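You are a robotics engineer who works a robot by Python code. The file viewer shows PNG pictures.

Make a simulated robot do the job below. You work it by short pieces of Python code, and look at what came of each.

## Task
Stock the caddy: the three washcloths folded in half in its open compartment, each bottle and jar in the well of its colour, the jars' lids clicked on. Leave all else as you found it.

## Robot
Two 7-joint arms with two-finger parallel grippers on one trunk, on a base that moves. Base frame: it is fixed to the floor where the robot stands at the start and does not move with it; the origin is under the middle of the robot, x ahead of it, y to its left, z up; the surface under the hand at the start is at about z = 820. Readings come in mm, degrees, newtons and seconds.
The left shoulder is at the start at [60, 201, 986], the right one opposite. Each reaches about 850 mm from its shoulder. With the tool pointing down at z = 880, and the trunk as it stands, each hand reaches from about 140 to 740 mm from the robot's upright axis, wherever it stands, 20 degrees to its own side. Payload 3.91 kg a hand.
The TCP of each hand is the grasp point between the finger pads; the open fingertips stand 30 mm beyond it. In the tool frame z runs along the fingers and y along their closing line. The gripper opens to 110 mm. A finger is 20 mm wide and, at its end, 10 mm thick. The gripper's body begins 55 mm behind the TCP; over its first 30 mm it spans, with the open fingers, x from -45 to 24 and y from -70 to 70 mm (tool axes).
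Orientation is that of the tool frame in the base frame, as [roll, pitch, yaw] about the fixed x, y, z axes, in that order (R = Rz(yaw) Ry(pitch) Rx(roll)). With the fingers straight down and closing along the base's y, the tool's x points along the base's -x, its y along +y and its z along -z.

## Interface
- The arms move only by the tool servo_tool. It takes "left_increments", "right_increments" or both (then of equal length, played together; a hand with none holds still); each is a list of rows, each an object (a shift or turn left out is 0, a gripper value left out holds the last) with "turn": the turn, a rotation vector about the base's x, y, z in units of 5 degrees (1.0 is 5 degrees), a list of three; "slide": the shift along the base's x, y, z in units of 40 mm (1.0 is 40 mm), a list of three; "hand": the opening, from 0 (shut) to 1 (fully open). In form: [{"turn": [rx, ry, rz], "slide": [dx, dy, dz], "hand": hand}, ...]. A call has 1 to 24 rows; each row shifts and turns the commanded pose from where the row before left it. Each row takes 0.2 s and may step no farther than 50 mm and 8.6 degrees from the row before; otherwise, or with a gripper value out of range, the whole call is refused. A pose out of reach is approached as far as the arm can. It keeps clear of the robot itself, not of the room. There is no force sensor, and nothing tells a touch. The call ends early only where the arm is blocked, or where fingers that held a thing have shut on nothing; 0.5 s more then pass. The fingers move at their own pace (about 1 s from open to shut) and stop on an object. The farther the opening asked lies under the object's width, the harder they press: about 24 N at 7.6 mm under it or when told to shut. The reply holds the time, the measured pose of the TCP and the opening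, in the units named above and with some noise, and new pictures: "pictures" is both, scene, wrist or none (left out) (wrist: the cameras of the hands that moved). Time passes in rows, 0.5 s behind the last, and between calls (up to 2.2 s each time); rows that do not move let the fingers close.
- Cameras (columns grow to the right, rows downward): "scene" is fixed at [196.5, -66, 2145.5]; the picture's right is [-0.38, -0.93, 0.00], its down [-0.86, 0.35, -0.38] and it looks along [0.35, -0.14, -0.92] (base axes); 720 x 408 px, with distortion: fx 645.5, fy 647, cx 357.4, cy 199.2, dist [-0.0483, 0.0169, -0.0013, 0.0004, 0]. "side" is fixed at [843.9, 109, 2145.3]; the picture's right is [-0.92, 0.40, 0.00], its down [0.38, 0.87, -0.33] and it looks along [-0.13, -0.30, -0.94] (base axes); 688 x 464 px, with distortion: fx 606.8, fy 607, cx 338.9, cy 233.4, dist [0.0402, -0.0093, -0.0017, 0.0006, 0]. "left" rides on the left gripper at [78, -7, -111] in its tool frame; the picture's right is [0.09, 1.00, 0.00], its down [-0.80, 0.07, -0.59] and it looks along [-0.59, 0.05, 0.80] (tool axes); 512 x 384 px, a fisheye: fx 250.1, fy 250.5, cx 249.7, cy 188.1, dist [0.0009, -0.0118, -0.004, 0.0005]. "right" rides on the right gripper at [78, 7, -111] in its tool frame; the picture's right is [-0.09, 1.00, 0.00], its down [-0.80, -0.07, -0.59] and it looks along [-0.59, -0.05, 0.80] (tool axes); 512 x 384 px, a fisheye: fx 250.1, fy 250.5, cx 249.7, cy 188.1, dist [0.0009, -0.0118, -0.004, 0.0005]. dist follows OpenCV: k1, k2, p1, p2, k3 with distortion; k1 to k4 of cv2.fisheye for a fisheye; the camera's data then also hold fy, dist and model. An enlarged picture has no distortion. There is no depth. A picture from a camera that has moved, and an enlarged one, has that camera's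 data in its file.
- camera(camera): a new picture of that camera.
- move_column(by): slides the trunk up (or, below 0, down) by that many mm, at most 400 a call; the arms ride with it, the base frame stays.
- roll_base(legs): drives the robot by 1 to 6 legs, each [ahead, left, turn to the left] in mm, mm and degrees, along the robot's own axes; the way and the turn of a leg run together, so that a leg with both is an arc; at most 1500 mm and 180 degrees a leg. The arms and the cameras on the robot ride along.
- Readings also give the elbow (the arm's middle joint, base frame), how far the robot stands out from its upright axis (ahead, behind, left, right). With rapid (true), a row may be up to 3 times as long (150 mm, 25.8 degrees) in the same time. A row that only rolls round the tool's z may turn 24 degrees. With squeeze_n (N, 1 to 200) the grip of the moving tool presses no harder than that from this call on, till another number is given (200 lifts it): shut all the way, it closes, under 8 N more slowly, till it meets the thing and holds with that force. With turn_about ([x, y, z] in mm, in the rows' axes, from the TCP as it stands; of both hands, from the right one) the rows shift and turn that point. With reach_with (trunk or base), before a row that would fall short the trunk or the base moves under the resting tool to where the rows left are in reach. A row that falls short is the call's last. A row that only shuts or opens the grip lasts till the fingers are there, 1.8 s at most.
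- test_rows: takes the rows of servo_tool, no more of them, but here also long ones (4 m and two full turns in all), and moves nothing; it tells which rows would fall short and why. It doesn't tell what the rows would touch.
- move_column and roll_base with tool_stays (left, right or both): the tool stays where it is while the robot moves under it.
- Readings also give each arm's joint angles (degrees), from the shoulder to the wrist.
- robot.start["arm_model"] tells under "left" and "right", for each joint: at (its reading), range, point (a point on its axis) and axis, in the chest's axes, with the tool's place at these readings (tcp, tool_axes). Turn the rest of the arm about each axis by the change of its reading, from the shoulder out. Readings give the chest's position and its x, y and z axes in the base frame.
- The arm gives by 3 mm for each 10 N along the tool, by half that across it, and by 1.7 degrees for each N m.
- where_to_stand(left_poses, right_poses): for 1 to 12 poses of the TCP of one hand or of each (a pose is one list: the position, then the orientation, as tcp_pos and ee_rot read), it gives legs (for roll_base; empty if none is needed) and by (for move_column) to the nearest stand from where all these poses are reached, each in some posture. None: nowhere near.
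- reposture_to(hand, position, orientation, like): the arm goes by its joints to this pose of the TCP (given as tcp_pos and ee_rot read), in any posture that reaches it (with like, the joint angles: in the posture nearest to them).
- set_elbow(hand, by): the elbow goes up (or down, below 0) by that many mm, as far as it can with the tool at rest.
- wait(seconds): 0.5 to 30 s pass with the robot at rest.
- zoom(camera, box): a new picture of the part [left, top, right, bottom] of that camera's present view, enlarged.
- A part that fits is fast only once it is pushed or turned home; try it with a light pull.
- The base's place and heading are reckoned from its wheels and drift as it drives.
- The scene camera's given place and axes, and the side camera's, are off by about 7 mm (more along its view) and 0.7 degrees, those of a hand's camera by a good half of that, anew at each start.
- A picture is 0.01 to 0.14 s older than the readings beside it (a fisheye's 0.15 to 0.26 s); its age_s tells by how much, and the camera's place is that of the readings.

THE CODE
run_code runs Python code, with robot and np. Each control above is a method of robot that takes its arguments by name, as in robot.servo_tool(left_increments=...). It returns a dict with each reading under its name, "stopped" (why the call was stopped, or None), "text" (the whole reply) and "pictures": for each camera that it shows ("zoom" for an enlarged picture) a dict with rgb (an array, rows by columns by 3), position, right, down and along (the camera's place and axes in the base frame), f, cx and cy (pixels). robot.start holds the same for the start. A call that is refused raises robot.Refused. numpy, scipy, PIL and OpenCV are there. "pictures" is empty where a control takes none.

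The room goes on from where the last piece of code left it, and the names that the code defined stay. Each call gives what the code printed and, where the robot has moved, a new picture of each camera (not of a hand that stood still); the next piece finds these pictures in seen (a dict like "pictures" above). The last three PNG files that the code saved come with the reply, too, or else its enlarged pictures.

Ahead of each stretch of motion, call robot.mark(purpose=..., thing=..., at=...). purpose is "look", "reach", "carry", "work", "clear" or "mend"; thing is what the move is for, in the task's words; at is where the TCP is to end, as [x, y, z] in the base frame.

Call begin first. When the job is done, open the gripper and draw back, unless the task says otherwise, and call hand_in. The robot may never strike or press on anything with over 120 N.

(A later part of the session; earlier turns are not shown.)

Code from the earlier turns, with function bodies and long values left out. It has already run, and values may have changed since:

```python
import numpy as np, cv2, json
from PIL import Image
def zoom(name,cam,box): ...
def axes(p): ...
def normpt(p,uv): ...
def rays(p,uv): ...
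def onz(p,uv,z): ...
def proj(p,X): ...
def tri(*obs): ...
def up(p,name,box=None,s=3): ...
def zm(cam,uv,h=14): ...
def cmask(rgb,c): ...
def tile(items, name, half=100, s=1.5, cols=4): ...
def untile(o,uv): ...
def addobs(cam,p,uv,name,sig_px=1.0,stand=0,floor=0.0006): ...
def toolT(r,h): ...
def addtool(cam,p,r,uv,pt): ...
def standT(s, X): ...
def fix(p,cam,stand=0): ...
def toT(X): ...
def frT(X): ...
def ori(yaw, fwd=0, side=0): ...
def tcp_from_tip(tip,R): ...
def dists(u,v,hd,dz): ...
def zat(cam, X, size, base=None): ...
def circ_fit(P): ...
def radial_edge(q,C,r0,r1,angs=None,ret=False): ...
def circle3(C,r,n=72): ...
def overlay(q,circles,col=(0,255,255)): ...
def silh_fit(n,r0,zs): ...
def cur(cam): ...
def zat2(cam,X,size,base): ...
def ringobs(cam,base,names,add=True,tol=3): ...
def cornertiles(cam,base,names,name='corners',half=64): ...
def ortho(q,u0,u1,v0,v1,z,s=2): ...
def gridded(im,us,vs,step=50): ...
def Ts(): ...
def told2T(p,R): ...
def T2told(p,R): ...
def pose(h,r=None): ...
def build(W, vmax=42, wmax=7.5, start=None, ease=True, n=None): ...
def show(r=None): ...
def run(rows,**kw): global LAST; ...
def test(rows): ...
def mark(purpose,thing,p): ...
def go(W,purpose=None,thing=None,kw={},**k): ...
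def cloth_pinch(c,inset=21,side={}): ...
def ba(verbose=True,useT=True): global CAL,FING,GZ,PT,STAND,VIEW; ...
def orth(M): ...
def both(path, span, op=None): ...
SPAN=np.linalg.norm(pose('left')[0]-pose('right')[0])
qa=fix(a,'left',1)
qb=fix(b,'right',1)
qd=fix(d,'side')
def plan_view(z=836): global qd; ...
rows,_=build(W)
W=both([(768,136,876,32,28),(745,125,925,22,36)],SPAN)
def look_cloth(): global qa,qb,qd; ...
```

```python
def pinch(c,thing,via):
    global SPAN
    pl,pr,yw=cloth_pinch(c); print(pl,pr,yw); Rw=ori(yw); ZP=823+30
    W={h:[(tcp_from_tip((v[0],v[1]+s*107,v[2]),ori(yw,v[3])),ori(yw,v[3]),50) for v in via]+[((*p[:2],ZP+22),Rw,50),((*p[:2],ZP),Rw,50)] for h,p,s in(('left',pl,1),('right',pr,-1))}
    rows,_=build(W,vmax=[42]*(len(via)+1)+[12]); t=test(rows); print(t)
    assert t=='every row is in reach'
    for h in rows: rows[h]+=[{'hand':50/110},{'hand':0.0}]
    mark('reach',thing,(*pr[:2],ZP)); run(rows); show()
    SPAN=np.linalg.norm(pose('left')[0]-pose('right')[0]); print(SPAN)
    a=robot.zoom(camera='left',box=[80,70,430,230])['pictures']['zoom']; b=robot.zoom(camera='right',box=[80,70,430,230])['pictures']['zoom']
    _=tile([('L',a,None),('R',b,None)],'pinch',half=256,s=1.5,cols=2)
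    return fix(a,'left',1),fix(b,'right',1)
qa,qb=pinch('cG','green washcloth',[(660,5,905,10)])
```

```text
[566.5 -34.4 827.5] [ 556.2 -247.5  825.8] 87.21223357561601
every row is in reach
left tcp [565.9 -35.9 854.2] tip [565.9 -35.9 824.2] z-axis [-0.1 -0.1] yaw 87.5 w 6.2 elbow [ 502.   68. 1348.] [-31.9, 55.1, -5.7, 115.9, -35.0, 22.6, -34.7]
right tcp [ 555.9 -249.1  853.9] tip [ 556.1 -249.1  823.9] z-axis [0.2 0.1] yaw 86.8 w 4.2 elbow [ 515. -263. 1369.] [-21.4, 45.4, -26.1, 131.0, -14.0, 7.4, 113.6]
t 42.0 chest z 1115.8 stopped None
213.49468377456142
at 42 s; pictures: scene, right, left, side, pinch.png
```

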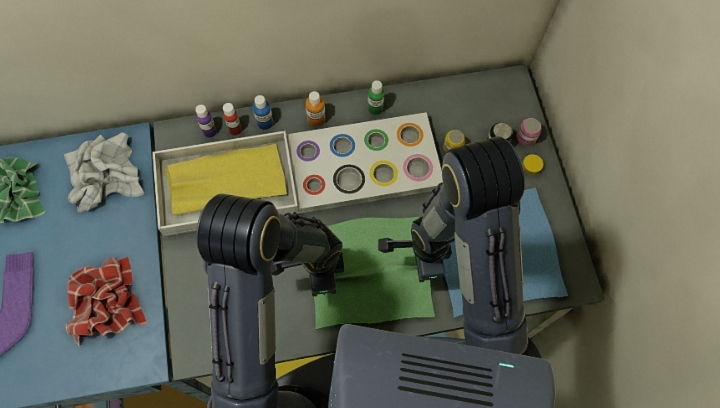

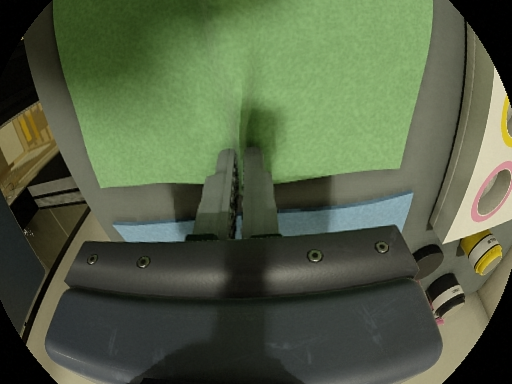

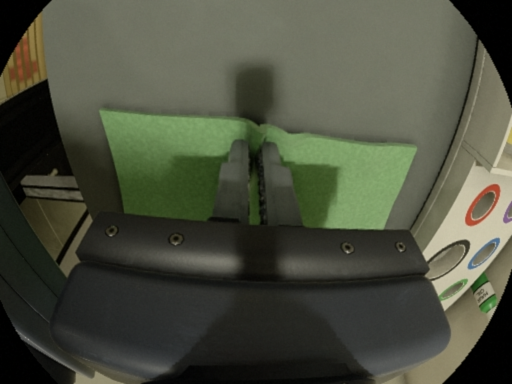

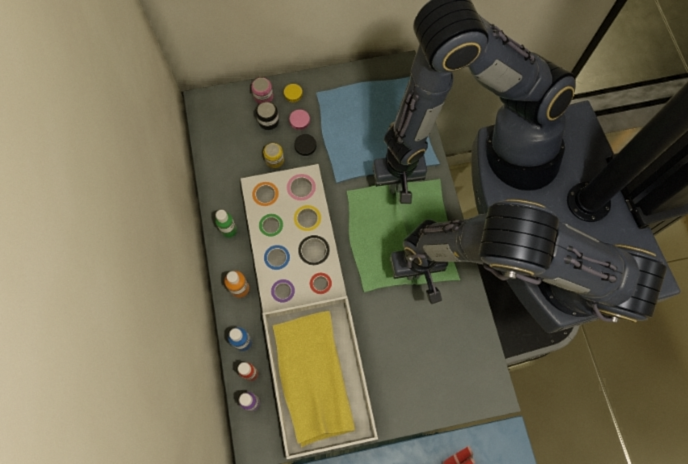

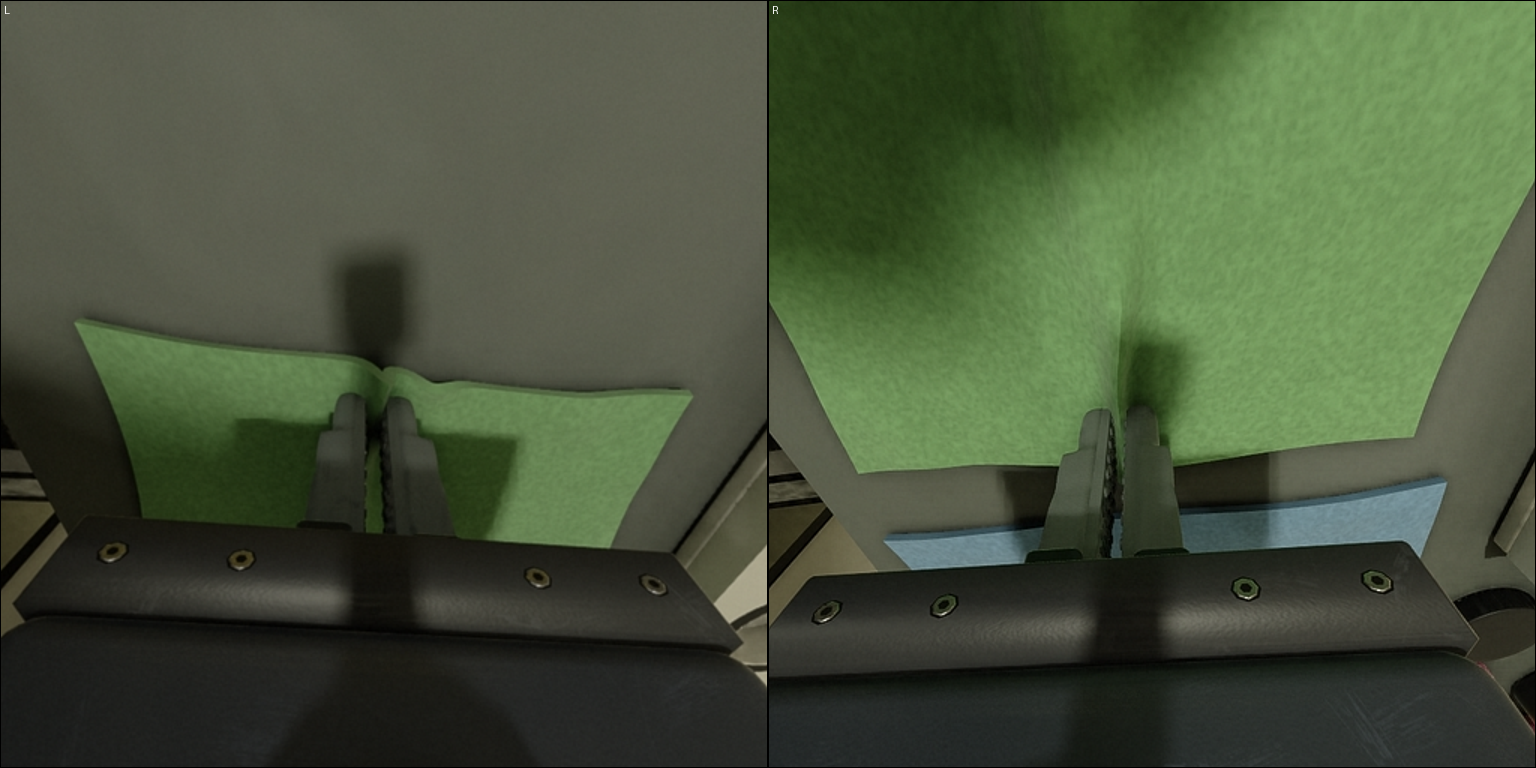

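```python
def carry(thing,v0,yw,dz,u0=561):
    def wp(u,v,z,f,y):
        R=ori(y,f); d=np.array([np.cos(np.radians(y)),np.sin(np.radians(y)),0])*SPAN/2; c=np.array([u,v,z])
        return (tcp_from_tip(c+d,R),R,0),(tcp_from_tip(c-d,R),R,0)
    dv=137-v0
    P=[wp(u0,v0,905,0,yw),wp(u0+15,v0+0.12*dv,975,2,yw),wp(680,v0+0.72*dv,1002+dz,10,90),wp(815,137,1000+dz,24,90),wp(884,136,959+dz,32,90)]
    go({'left':[p[0] for p in P],'right':[p[1] for p in P]},'carry',thing,vmax=[28,32,40,34,20]); show()
    a=robot.zoom(camera='left',box=[130,50,310,230])['pictures']['zoom']; b=robot.zoom(camera='right',box=[120,20,320,220])['pictures']['zoom']
    _=tile([('L',a,None),('R',b,None)],'pinch',half=256,s=1.3,cols=2)
carry('green washcloth',-142.5,87.2,9)
```

```text
left tcp [868.5 244.1 991.3] tip [884.5 244.3 965.9] z-axis [32.3  0.3] yaw 90.0 w 4.2 elbow [ 490.  247. 1330.] [6.8, 45.1, -0.2, 76.2, -25.8, 26.0, -87.1]
right tcp [868.   30.9 992.1] tip [883.6  30.7 966.5] z-axis [31.5 -0.4] yaw 89.9 w 4.2 elbow [ 515. -110. 1303.] [-41.7, 68.6, -25.9, 59.8, -17.6, 39.2, 135.8]
t 46.5 chest z 1115.4 stopped None
at 46 s; pictures: scene, right, left, side, pinch.png
```

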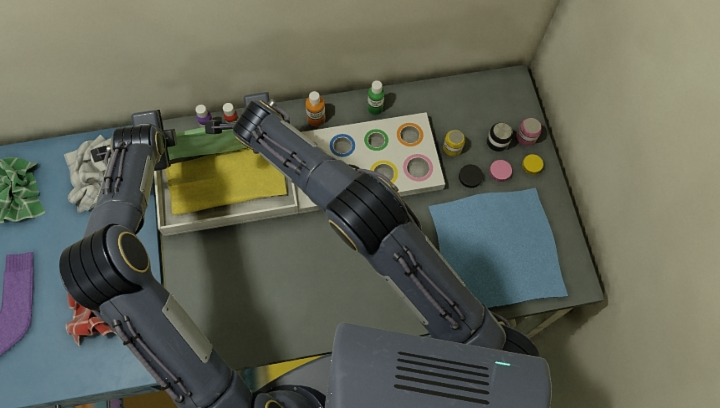

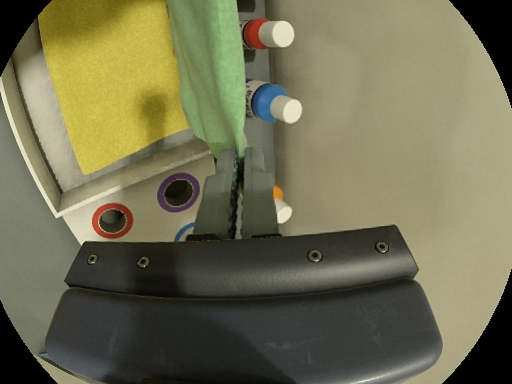

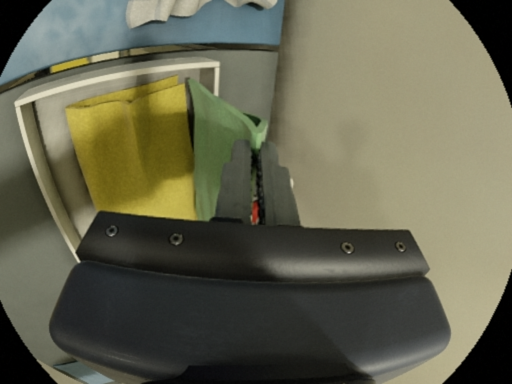

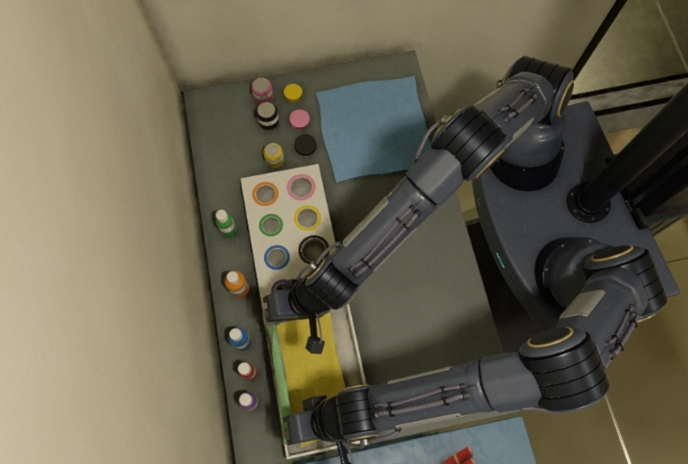

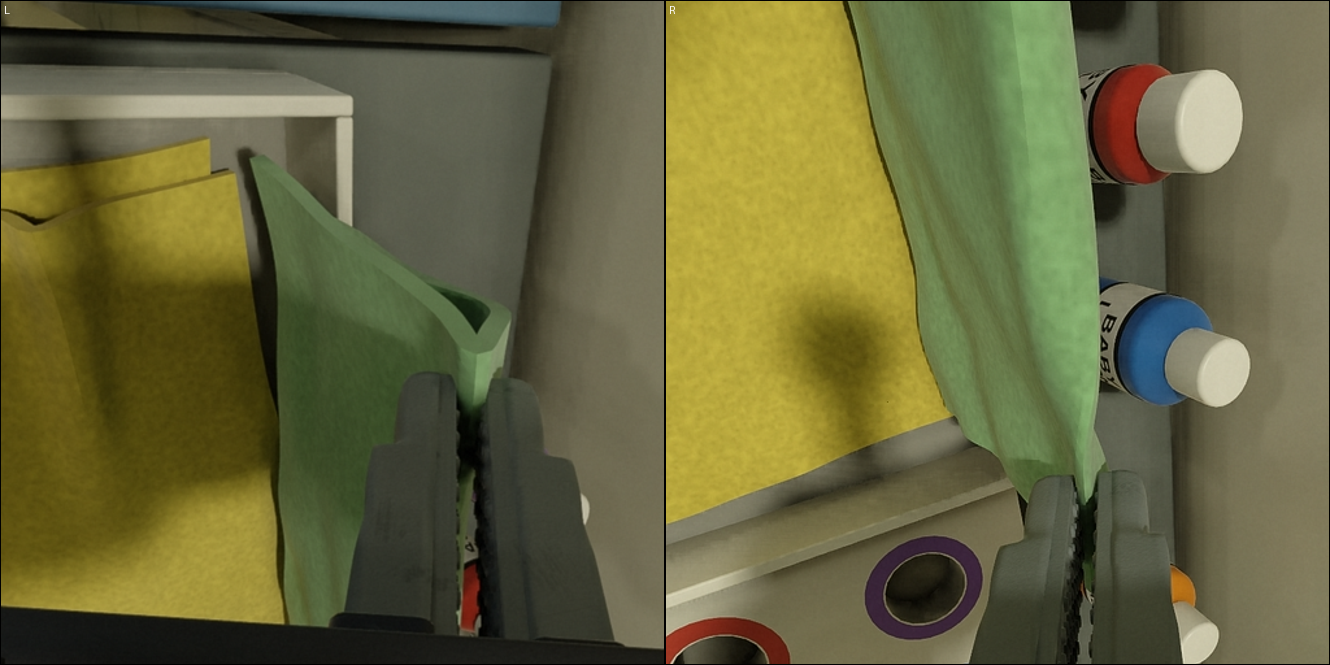

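```python
d=robot.zoom(camera='side',box=[240,310,330,440])['pictures']['zoom']; Image.fromarray(d['rgb']).save('sd.png')
c=robot.zoom(camera='scene',box=[155,115,265,180])['pictures']['zoom']; Image.fromarray(c['rgb']).save('sc.png')
```

```text
at 47 s; pictures: sd.png, sc.png
```

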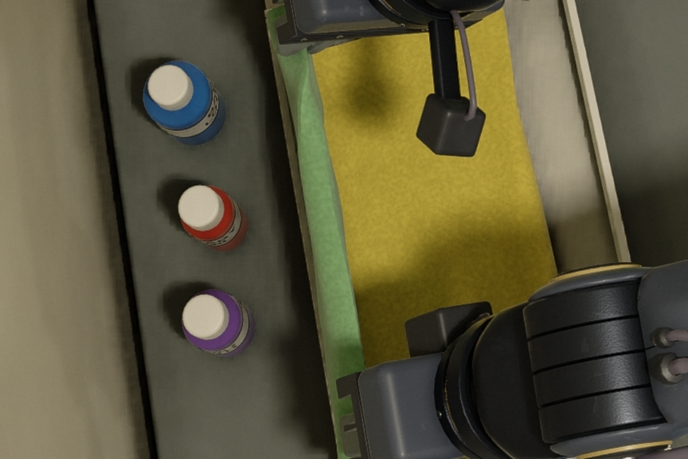

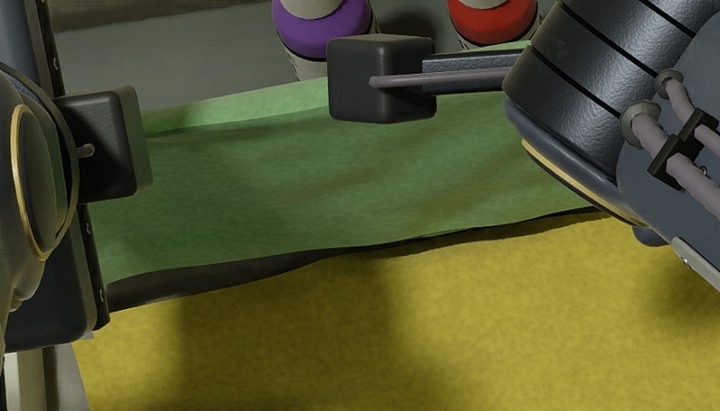

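```python
def lay(thing,dz,du=0):
    W=both([(876,136,948+dz,34),(856,136,918+dz,35),(814+du,136,889+dz,36),(795+du,136,872+dz,36),(784+du,136,855+dz,36)],SPAN,0)
    go(W,'work',thing,vmax=16); show(); look_cloth()
lay('green washcloth',8)
```

```text
left tcp [766.6 243.2 888.1] tip [784.2 243.1 863.8] z-axis [35.8 -0.3] yaw 89.9 w 4.2 elbow [ 495.  239. 1330.] [5.0, 45.8, -14.1, 102.7, -28.5, -7.4, -82.6]
right tcp [766.8  29.1 887.4] tip [784.5  29.1 863.2] z-axis [36.2  0. ] yaw 90.2 w 4.2 elbow [ 439.  -26. 1283.] [-59.9, 77.5, -40.4, 86.9, -10.7, 11.4, 150.2]
t 50.1 chest z 1115.5 stopped None
at 50 s; pictures: scene, right, left, side, pinch.png, plan.png
```

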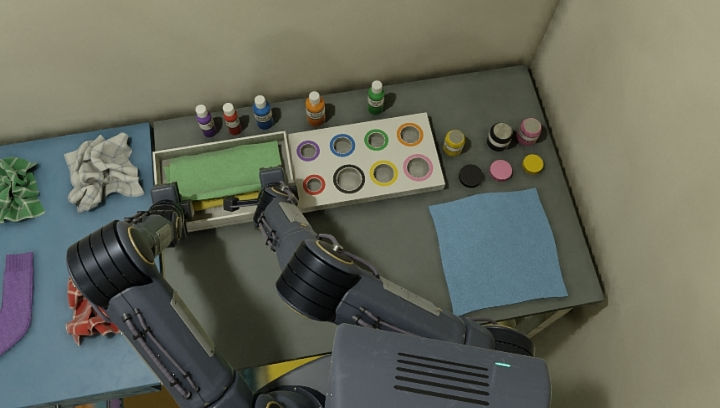

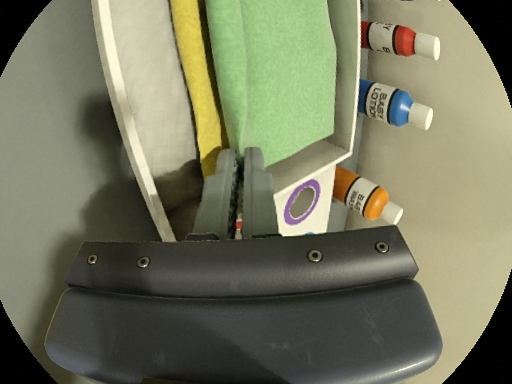

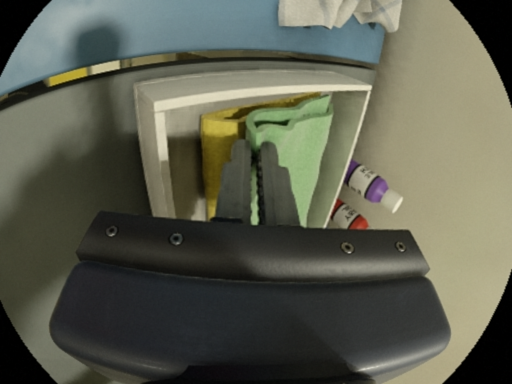

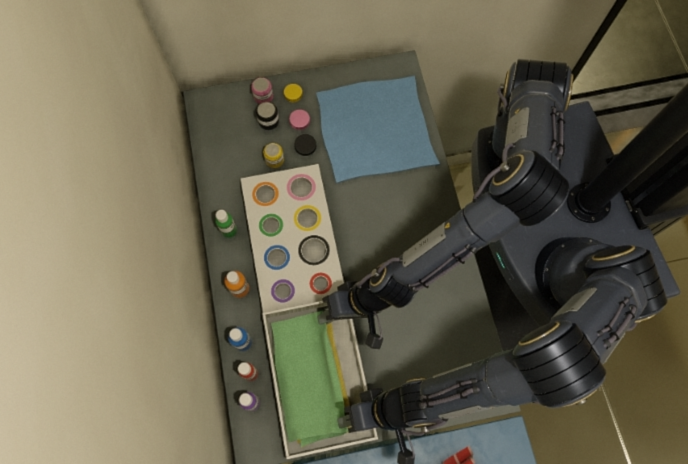

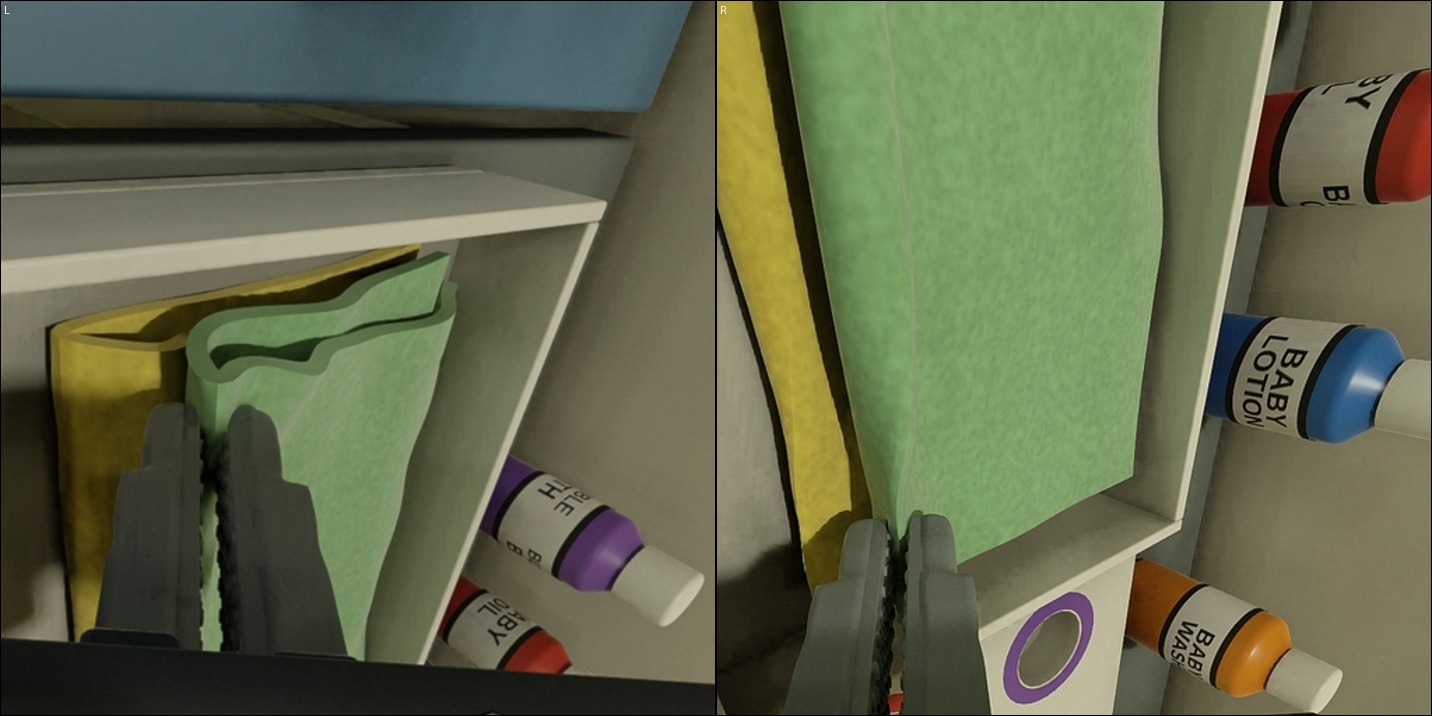

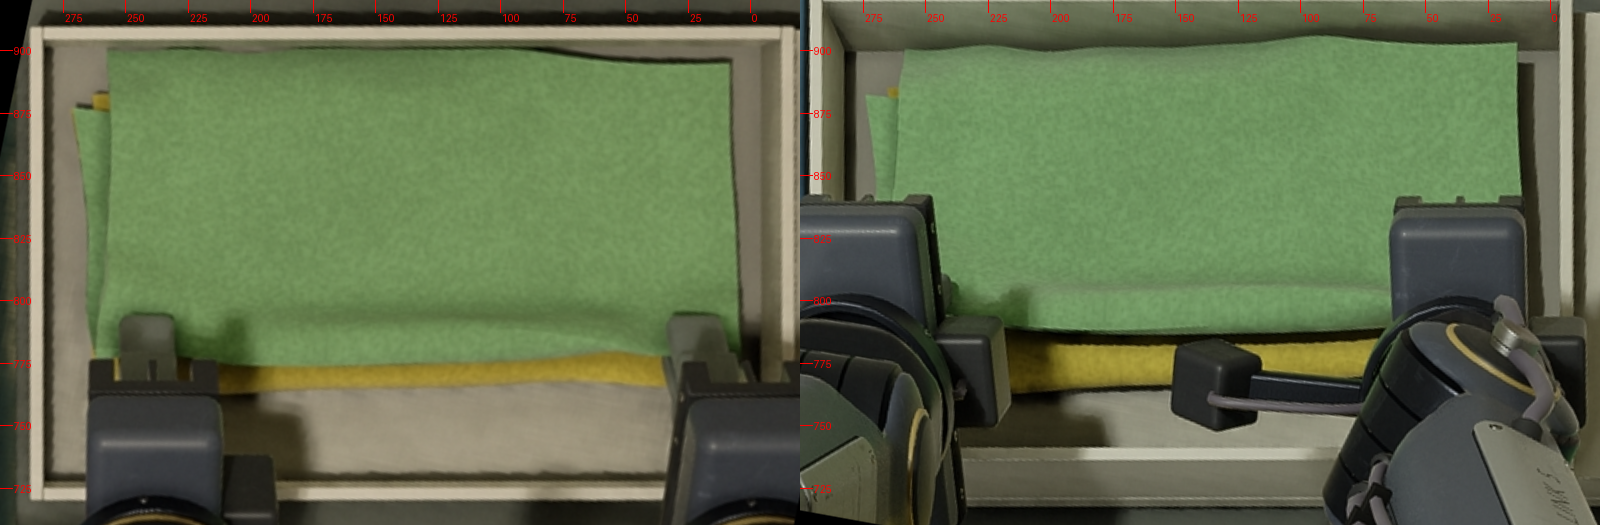

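```python
a=robot.zoom(camera='left',box=[290,75,360,140])['pictures']['zoom']; qa=fix(a,'left',1)
d=robot.zoom(camera='side',box=[275,415,325,455])['pictures']['zoom']; qd=fix(d,'side')
d2=robot.zoom(camera='side',box=[260,300,310,340])['pictures']['zoom']
b=robot.zoom(camera='right',box=[290,100,360,170])['pictures']['zoom']
og=tile([('L',a,None),('side',d,None),('R',b,None),('side',d2,None)],'pinch',half=256,s=1,cols=2)
```

```text
at 50 s; pictures: pinch.png
```

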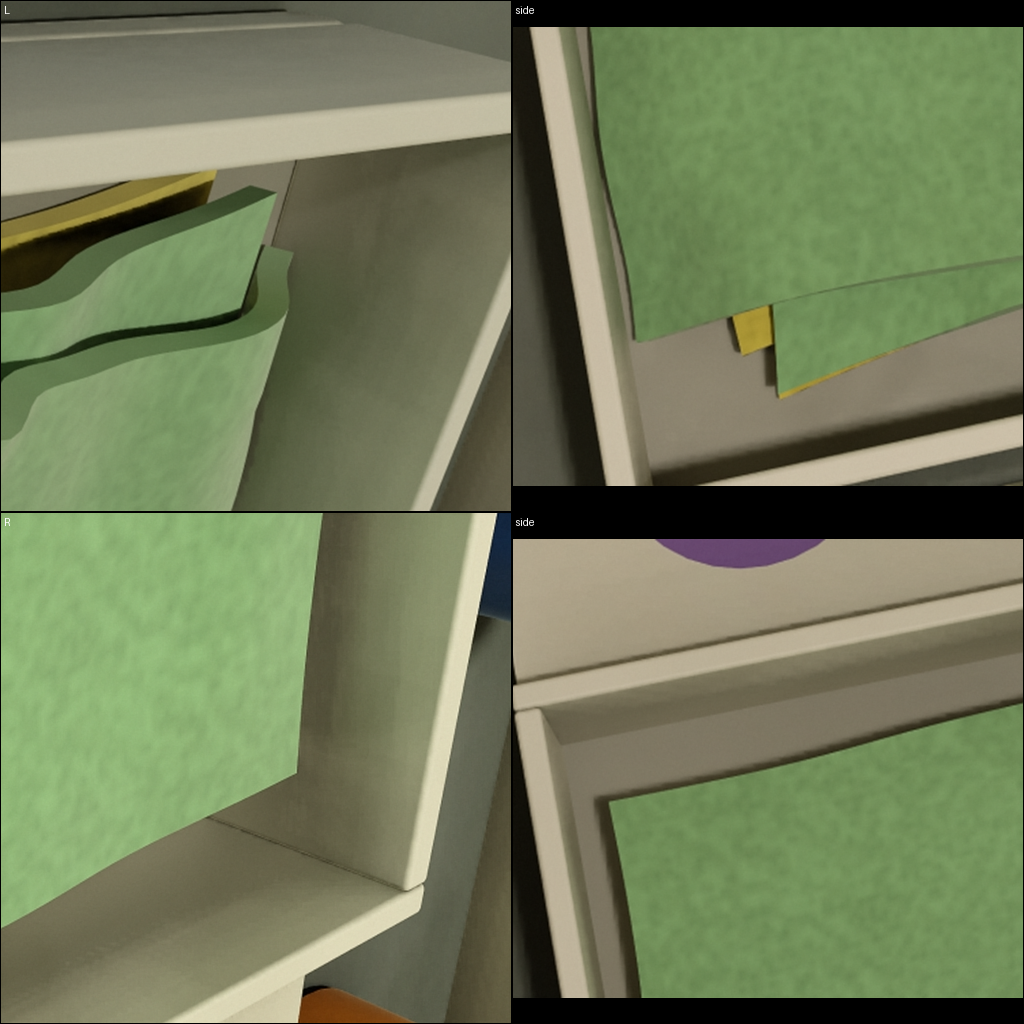

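```python
W=both([(812,136,905,33),(852,136,955,28),(868,136,974,26)],SPAN,0)
go(W,'mend','green washcloth',vmax=[24,24,16])
W=both([(870,136,946,28),(853,136,924,32),(808,136,897,34)],SPAN,0)
go(W,'mend','green washcloth',vmax=[13,14,17]); show(); look_cloth()
```

```text
left tcp [791.5 242.6 921.6] tip [808.2 242.7 896.7] z-axis [33.9  0.1] yaw 89.9 w 4.2 elbow [ 484.  242. 1340.] [5.3, 43.2, -9.7, 97.0, -26.8, 3.9, -84.5]
right tcp [791.1  29.5 922. ] tip [807.7  29.4 897. ] z-axis [33.7 -0.1] yaw 90.0 w 4.2 elbow [ 460.  -56. 1304.] [-55.0, 72.2, -37.0, 81.4, -10.7, 19.5, 143.4]
t 54.7 chest z 1115.7 stopped None
at 55 s; pictures: scene, right, left, side, pinch.png, plan.png
```

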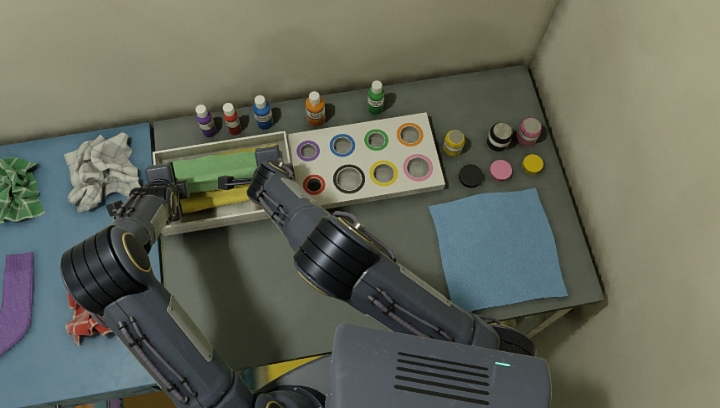

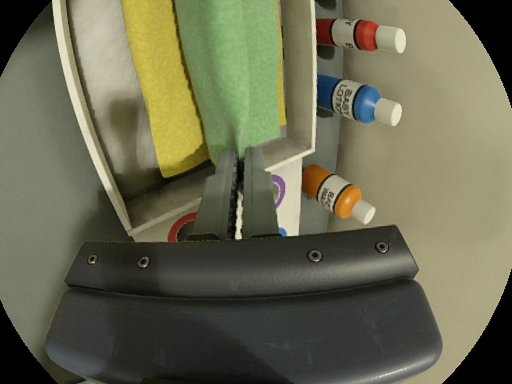

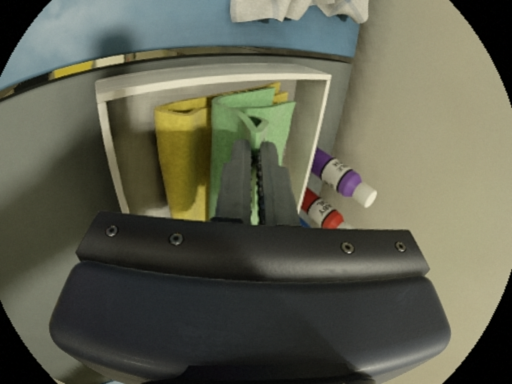

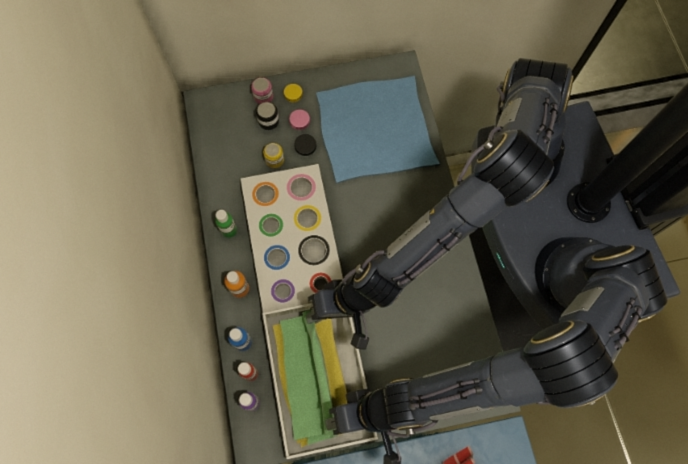

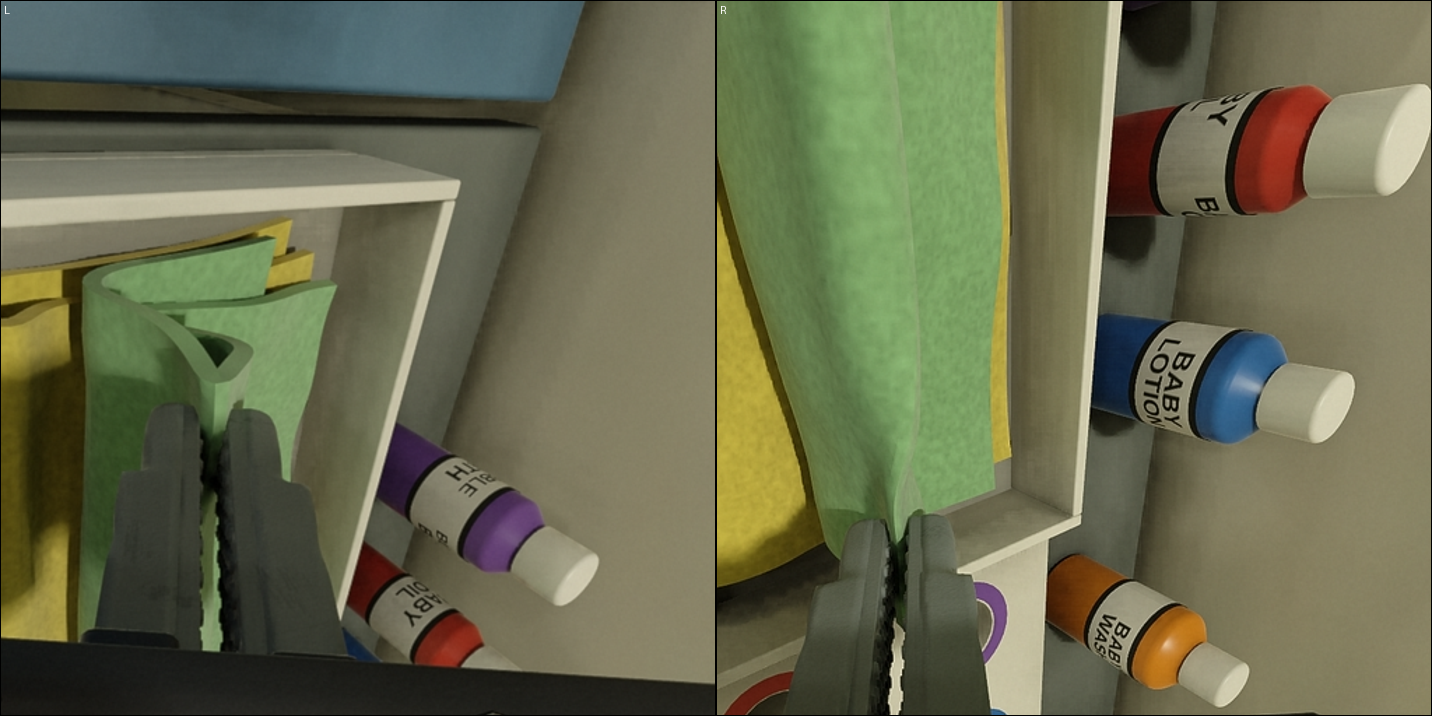

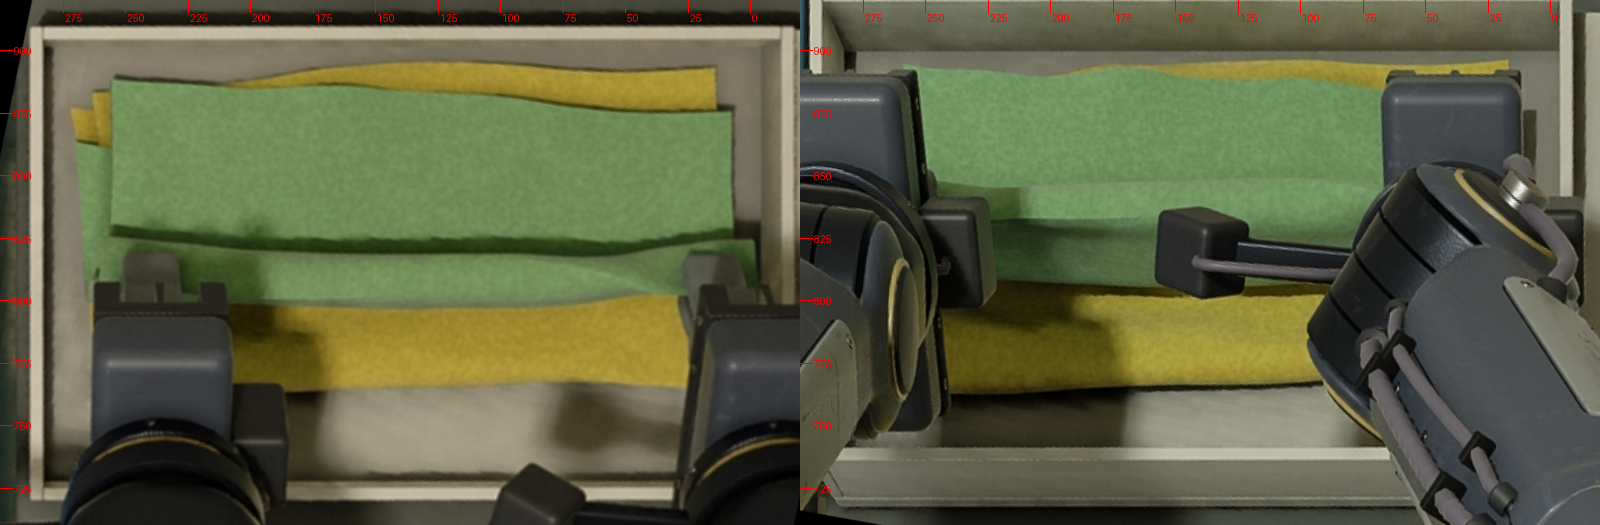

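```python
W=both([(781,137,884,34),(768,137,866,34)],SPAN,0)
go(W,'work','green washcloth',vmax=14); show(); look_cloth()
```

```text
left tcp [750.8 243.7 891.1] tip [767.7 243.6 866.3] z-axis [34.2 -0. ] yaw 89.9 w 4.2 elbow [ 488.  238. 1338.] [4.6, 44.0, -14.6, 105.2, -27.1, -6.4, -84.4]
right tcp [751.   29.7 891.1] tip [767.7  29.6 866.2] z-axis [34.  -0.2] yaw 90.0 w 4.2 elbow [ 433.  -30. 1293.] [-60.9, 75.6, -39.4, 88.7, -8.4, 13.0, 147.7]
t 56.2 chest z 1115.7 stopped None
at 56 s; pictures: scene, right, left, side, pinch.png, plan.png
```

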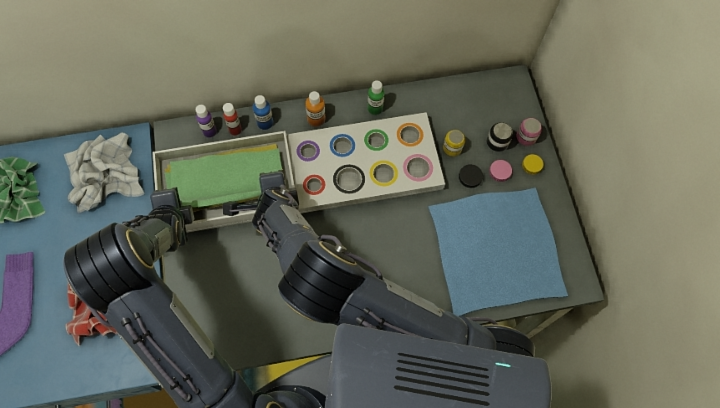

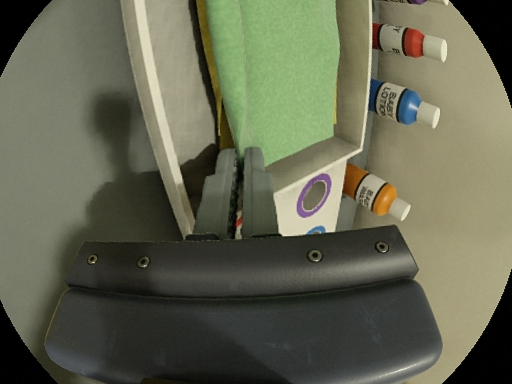

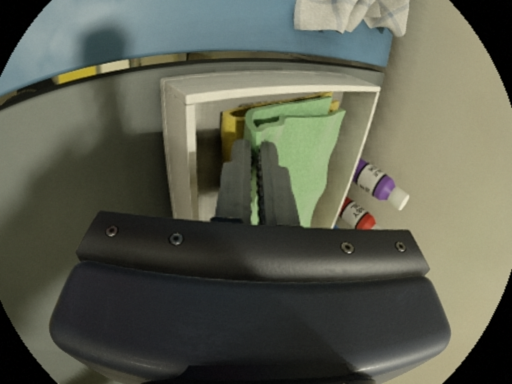

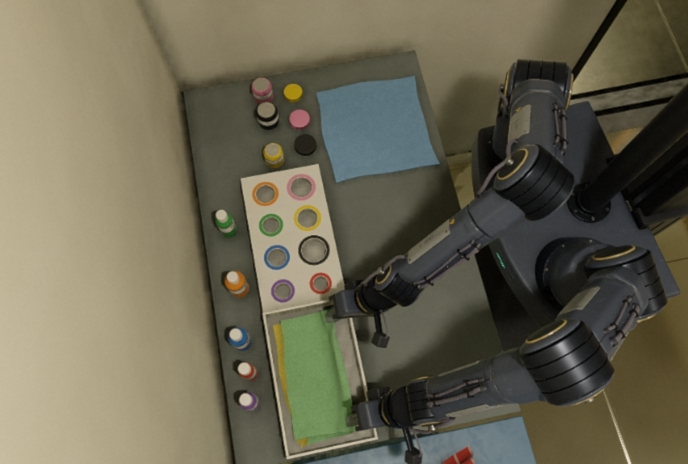

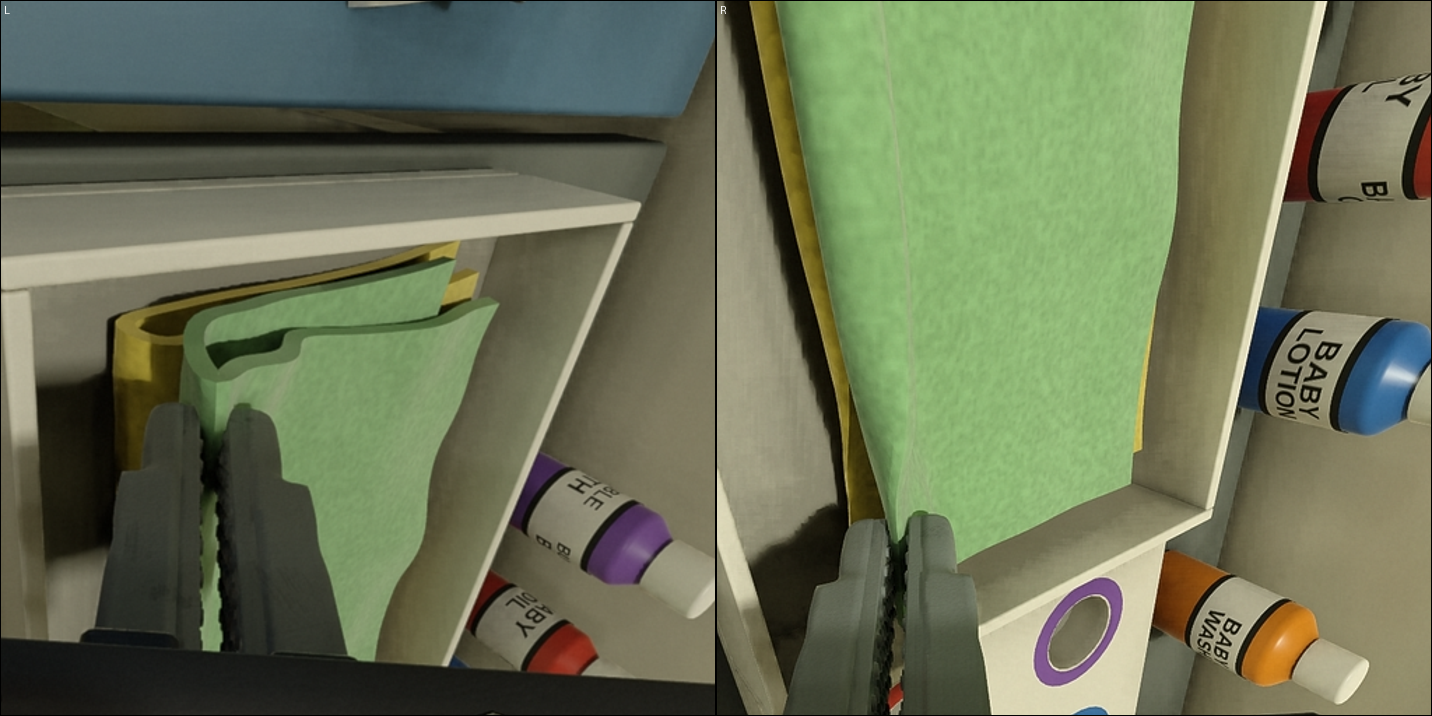

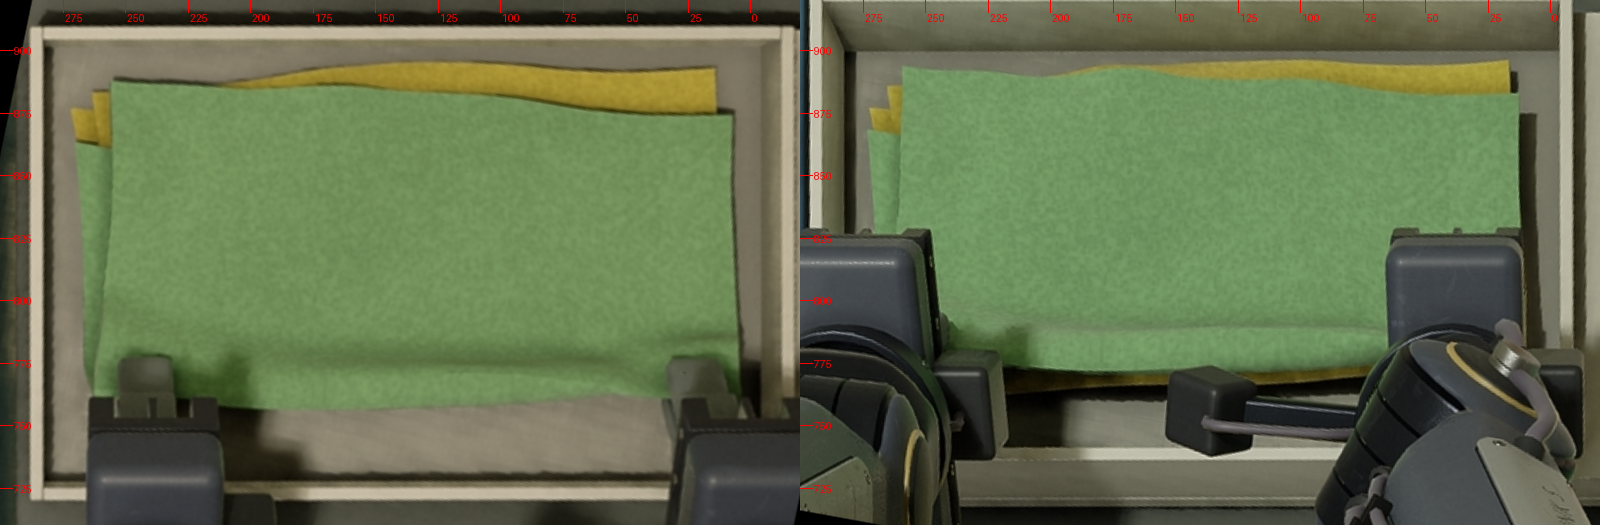

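```python
W=both([(806,137,908,33),(858,136,955,32),(886,136,963,32),(885,136,941,33),(864,136,920,35),(822,136,897,36)],SPAN,0)
go(W,'mend','green washcloth',vmax=[24,24,14,11,14,17]); show(); look_cloth()
```

```text
left tcp [804.8 243.1 921.3] tip [822.3 243.  896.9] z-axis [35.7 -0.1] yaw 89.8 w 4.2 elbow [ 489.  244. 1334.] [6.0, 44.5, -8.9, 95.1, -28.6, 2.6, -82.9]
right tcp [804.9  29.4 921.3] tip [822.5  29.5 897. ] z-axis [36.   0.1] yaw 89.8 w 4.2 elbow [ 462.  -50. 1295.] [-54.8, 73.8, -38.6, 79.8, -10.8, 18.0, 144.5]
t 60.0 chest z 1115.4 stopped None
at 60 s; pictures: scene, right, left, side, pinch.png, plan.png
```

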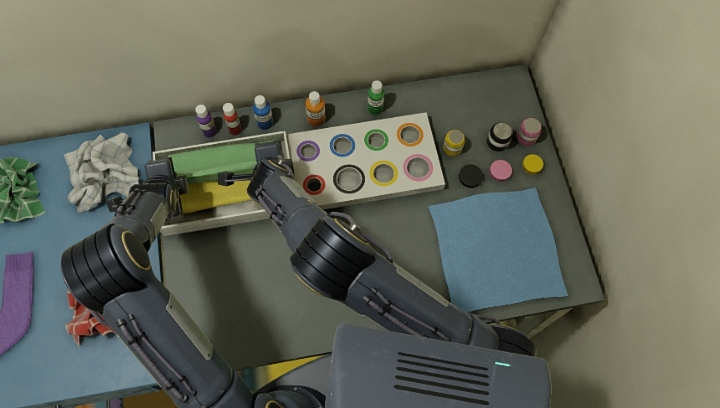

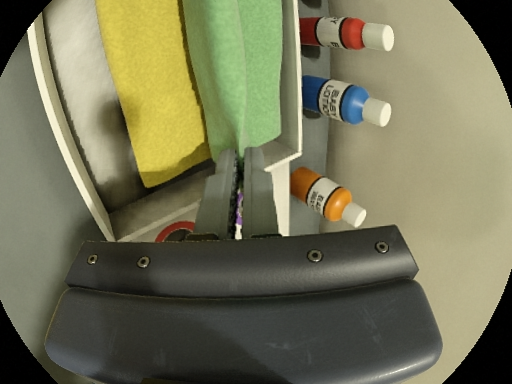

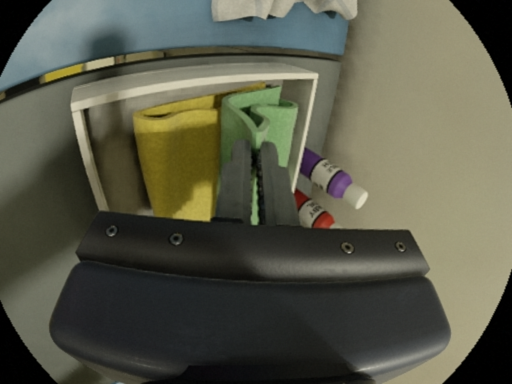

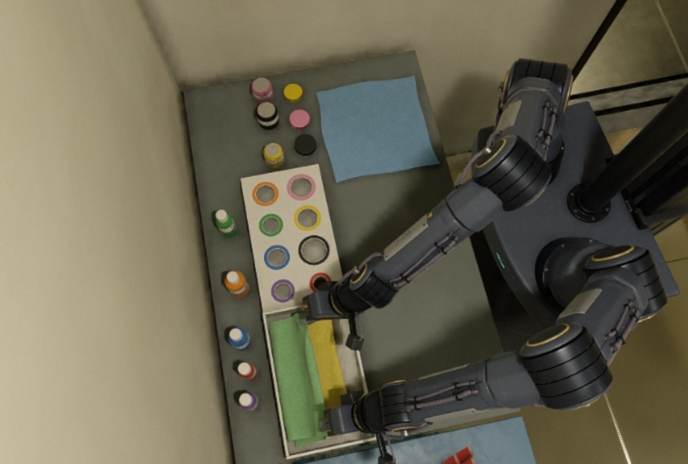

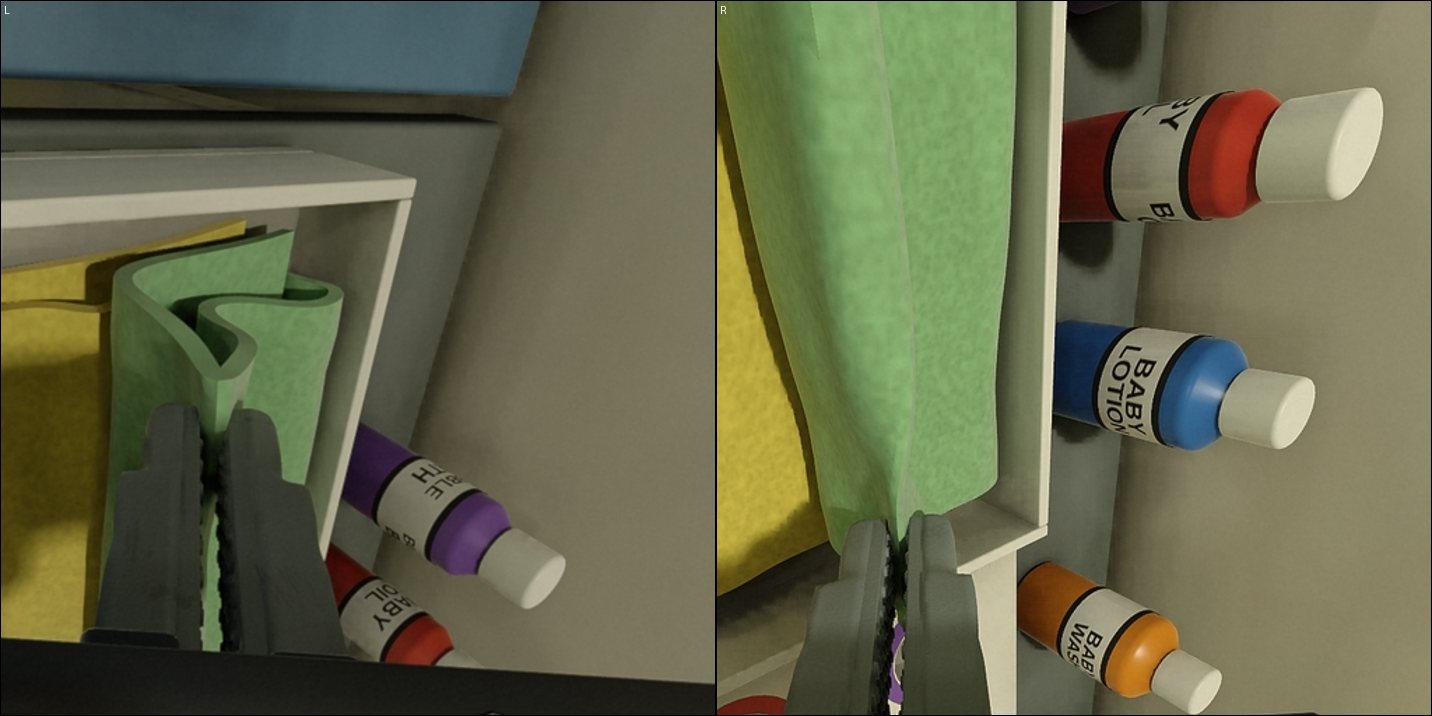

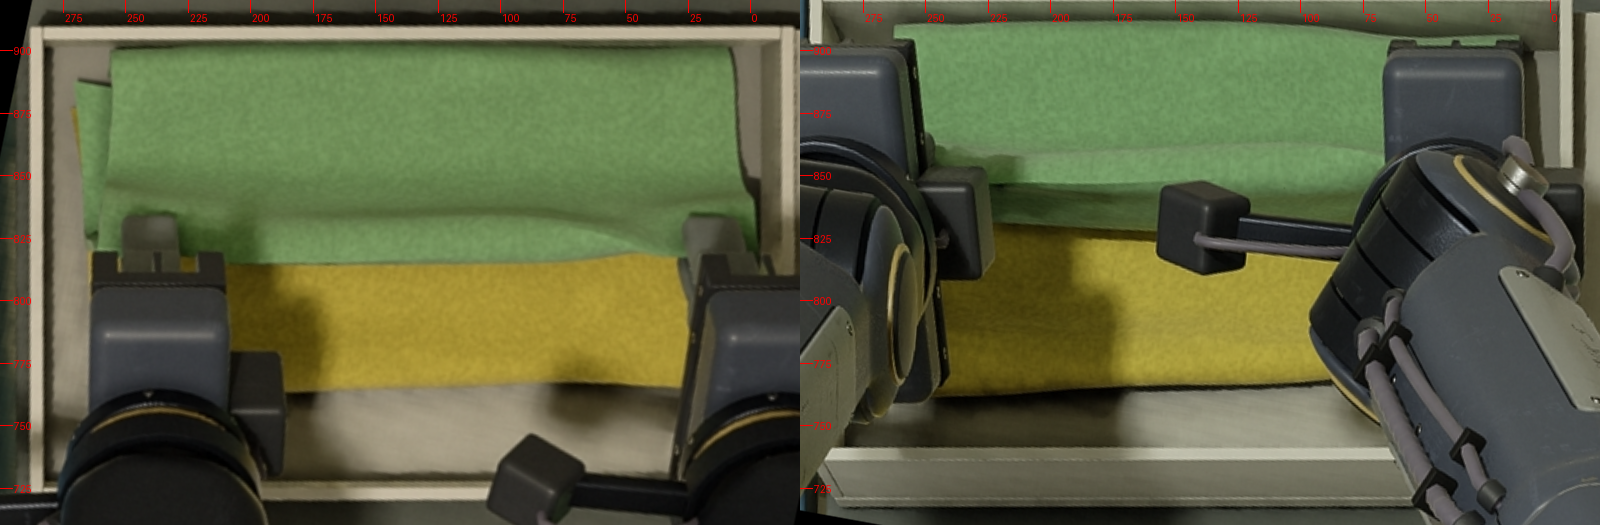

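```python
W=both([(800,136,882,36),(787,136,864,36)],SPAN,0)
go(W,'work','green washcloth',vmax=14); show(); look_cloth()
```

```text
left tcp [769.5 242.5 888.2] tip [787.3 242.5 864.1] z-axis [36.4  0. ] yaw 90.4 w 4.2 elbow [ 498.  235. 1329.] [4.2, 46.3, -14.9, 102.5, -27.6, -8.2, -82.4]
right tcp [769.3  29.3 888. ] tip [787.1  29.3 863.8] z-axis [36.3 -0.1] yaw 89.8 w 4.2 elbow [ 439.  -25. 1281.] [-60.0, 77.8, -41.0, 86.3, -8.5, 11.7, 148.6]
t 61.6 chest z 1115.4 stopped None
at 62 s; pictures: scene, right, left, side, pinch.png, plan.png
```

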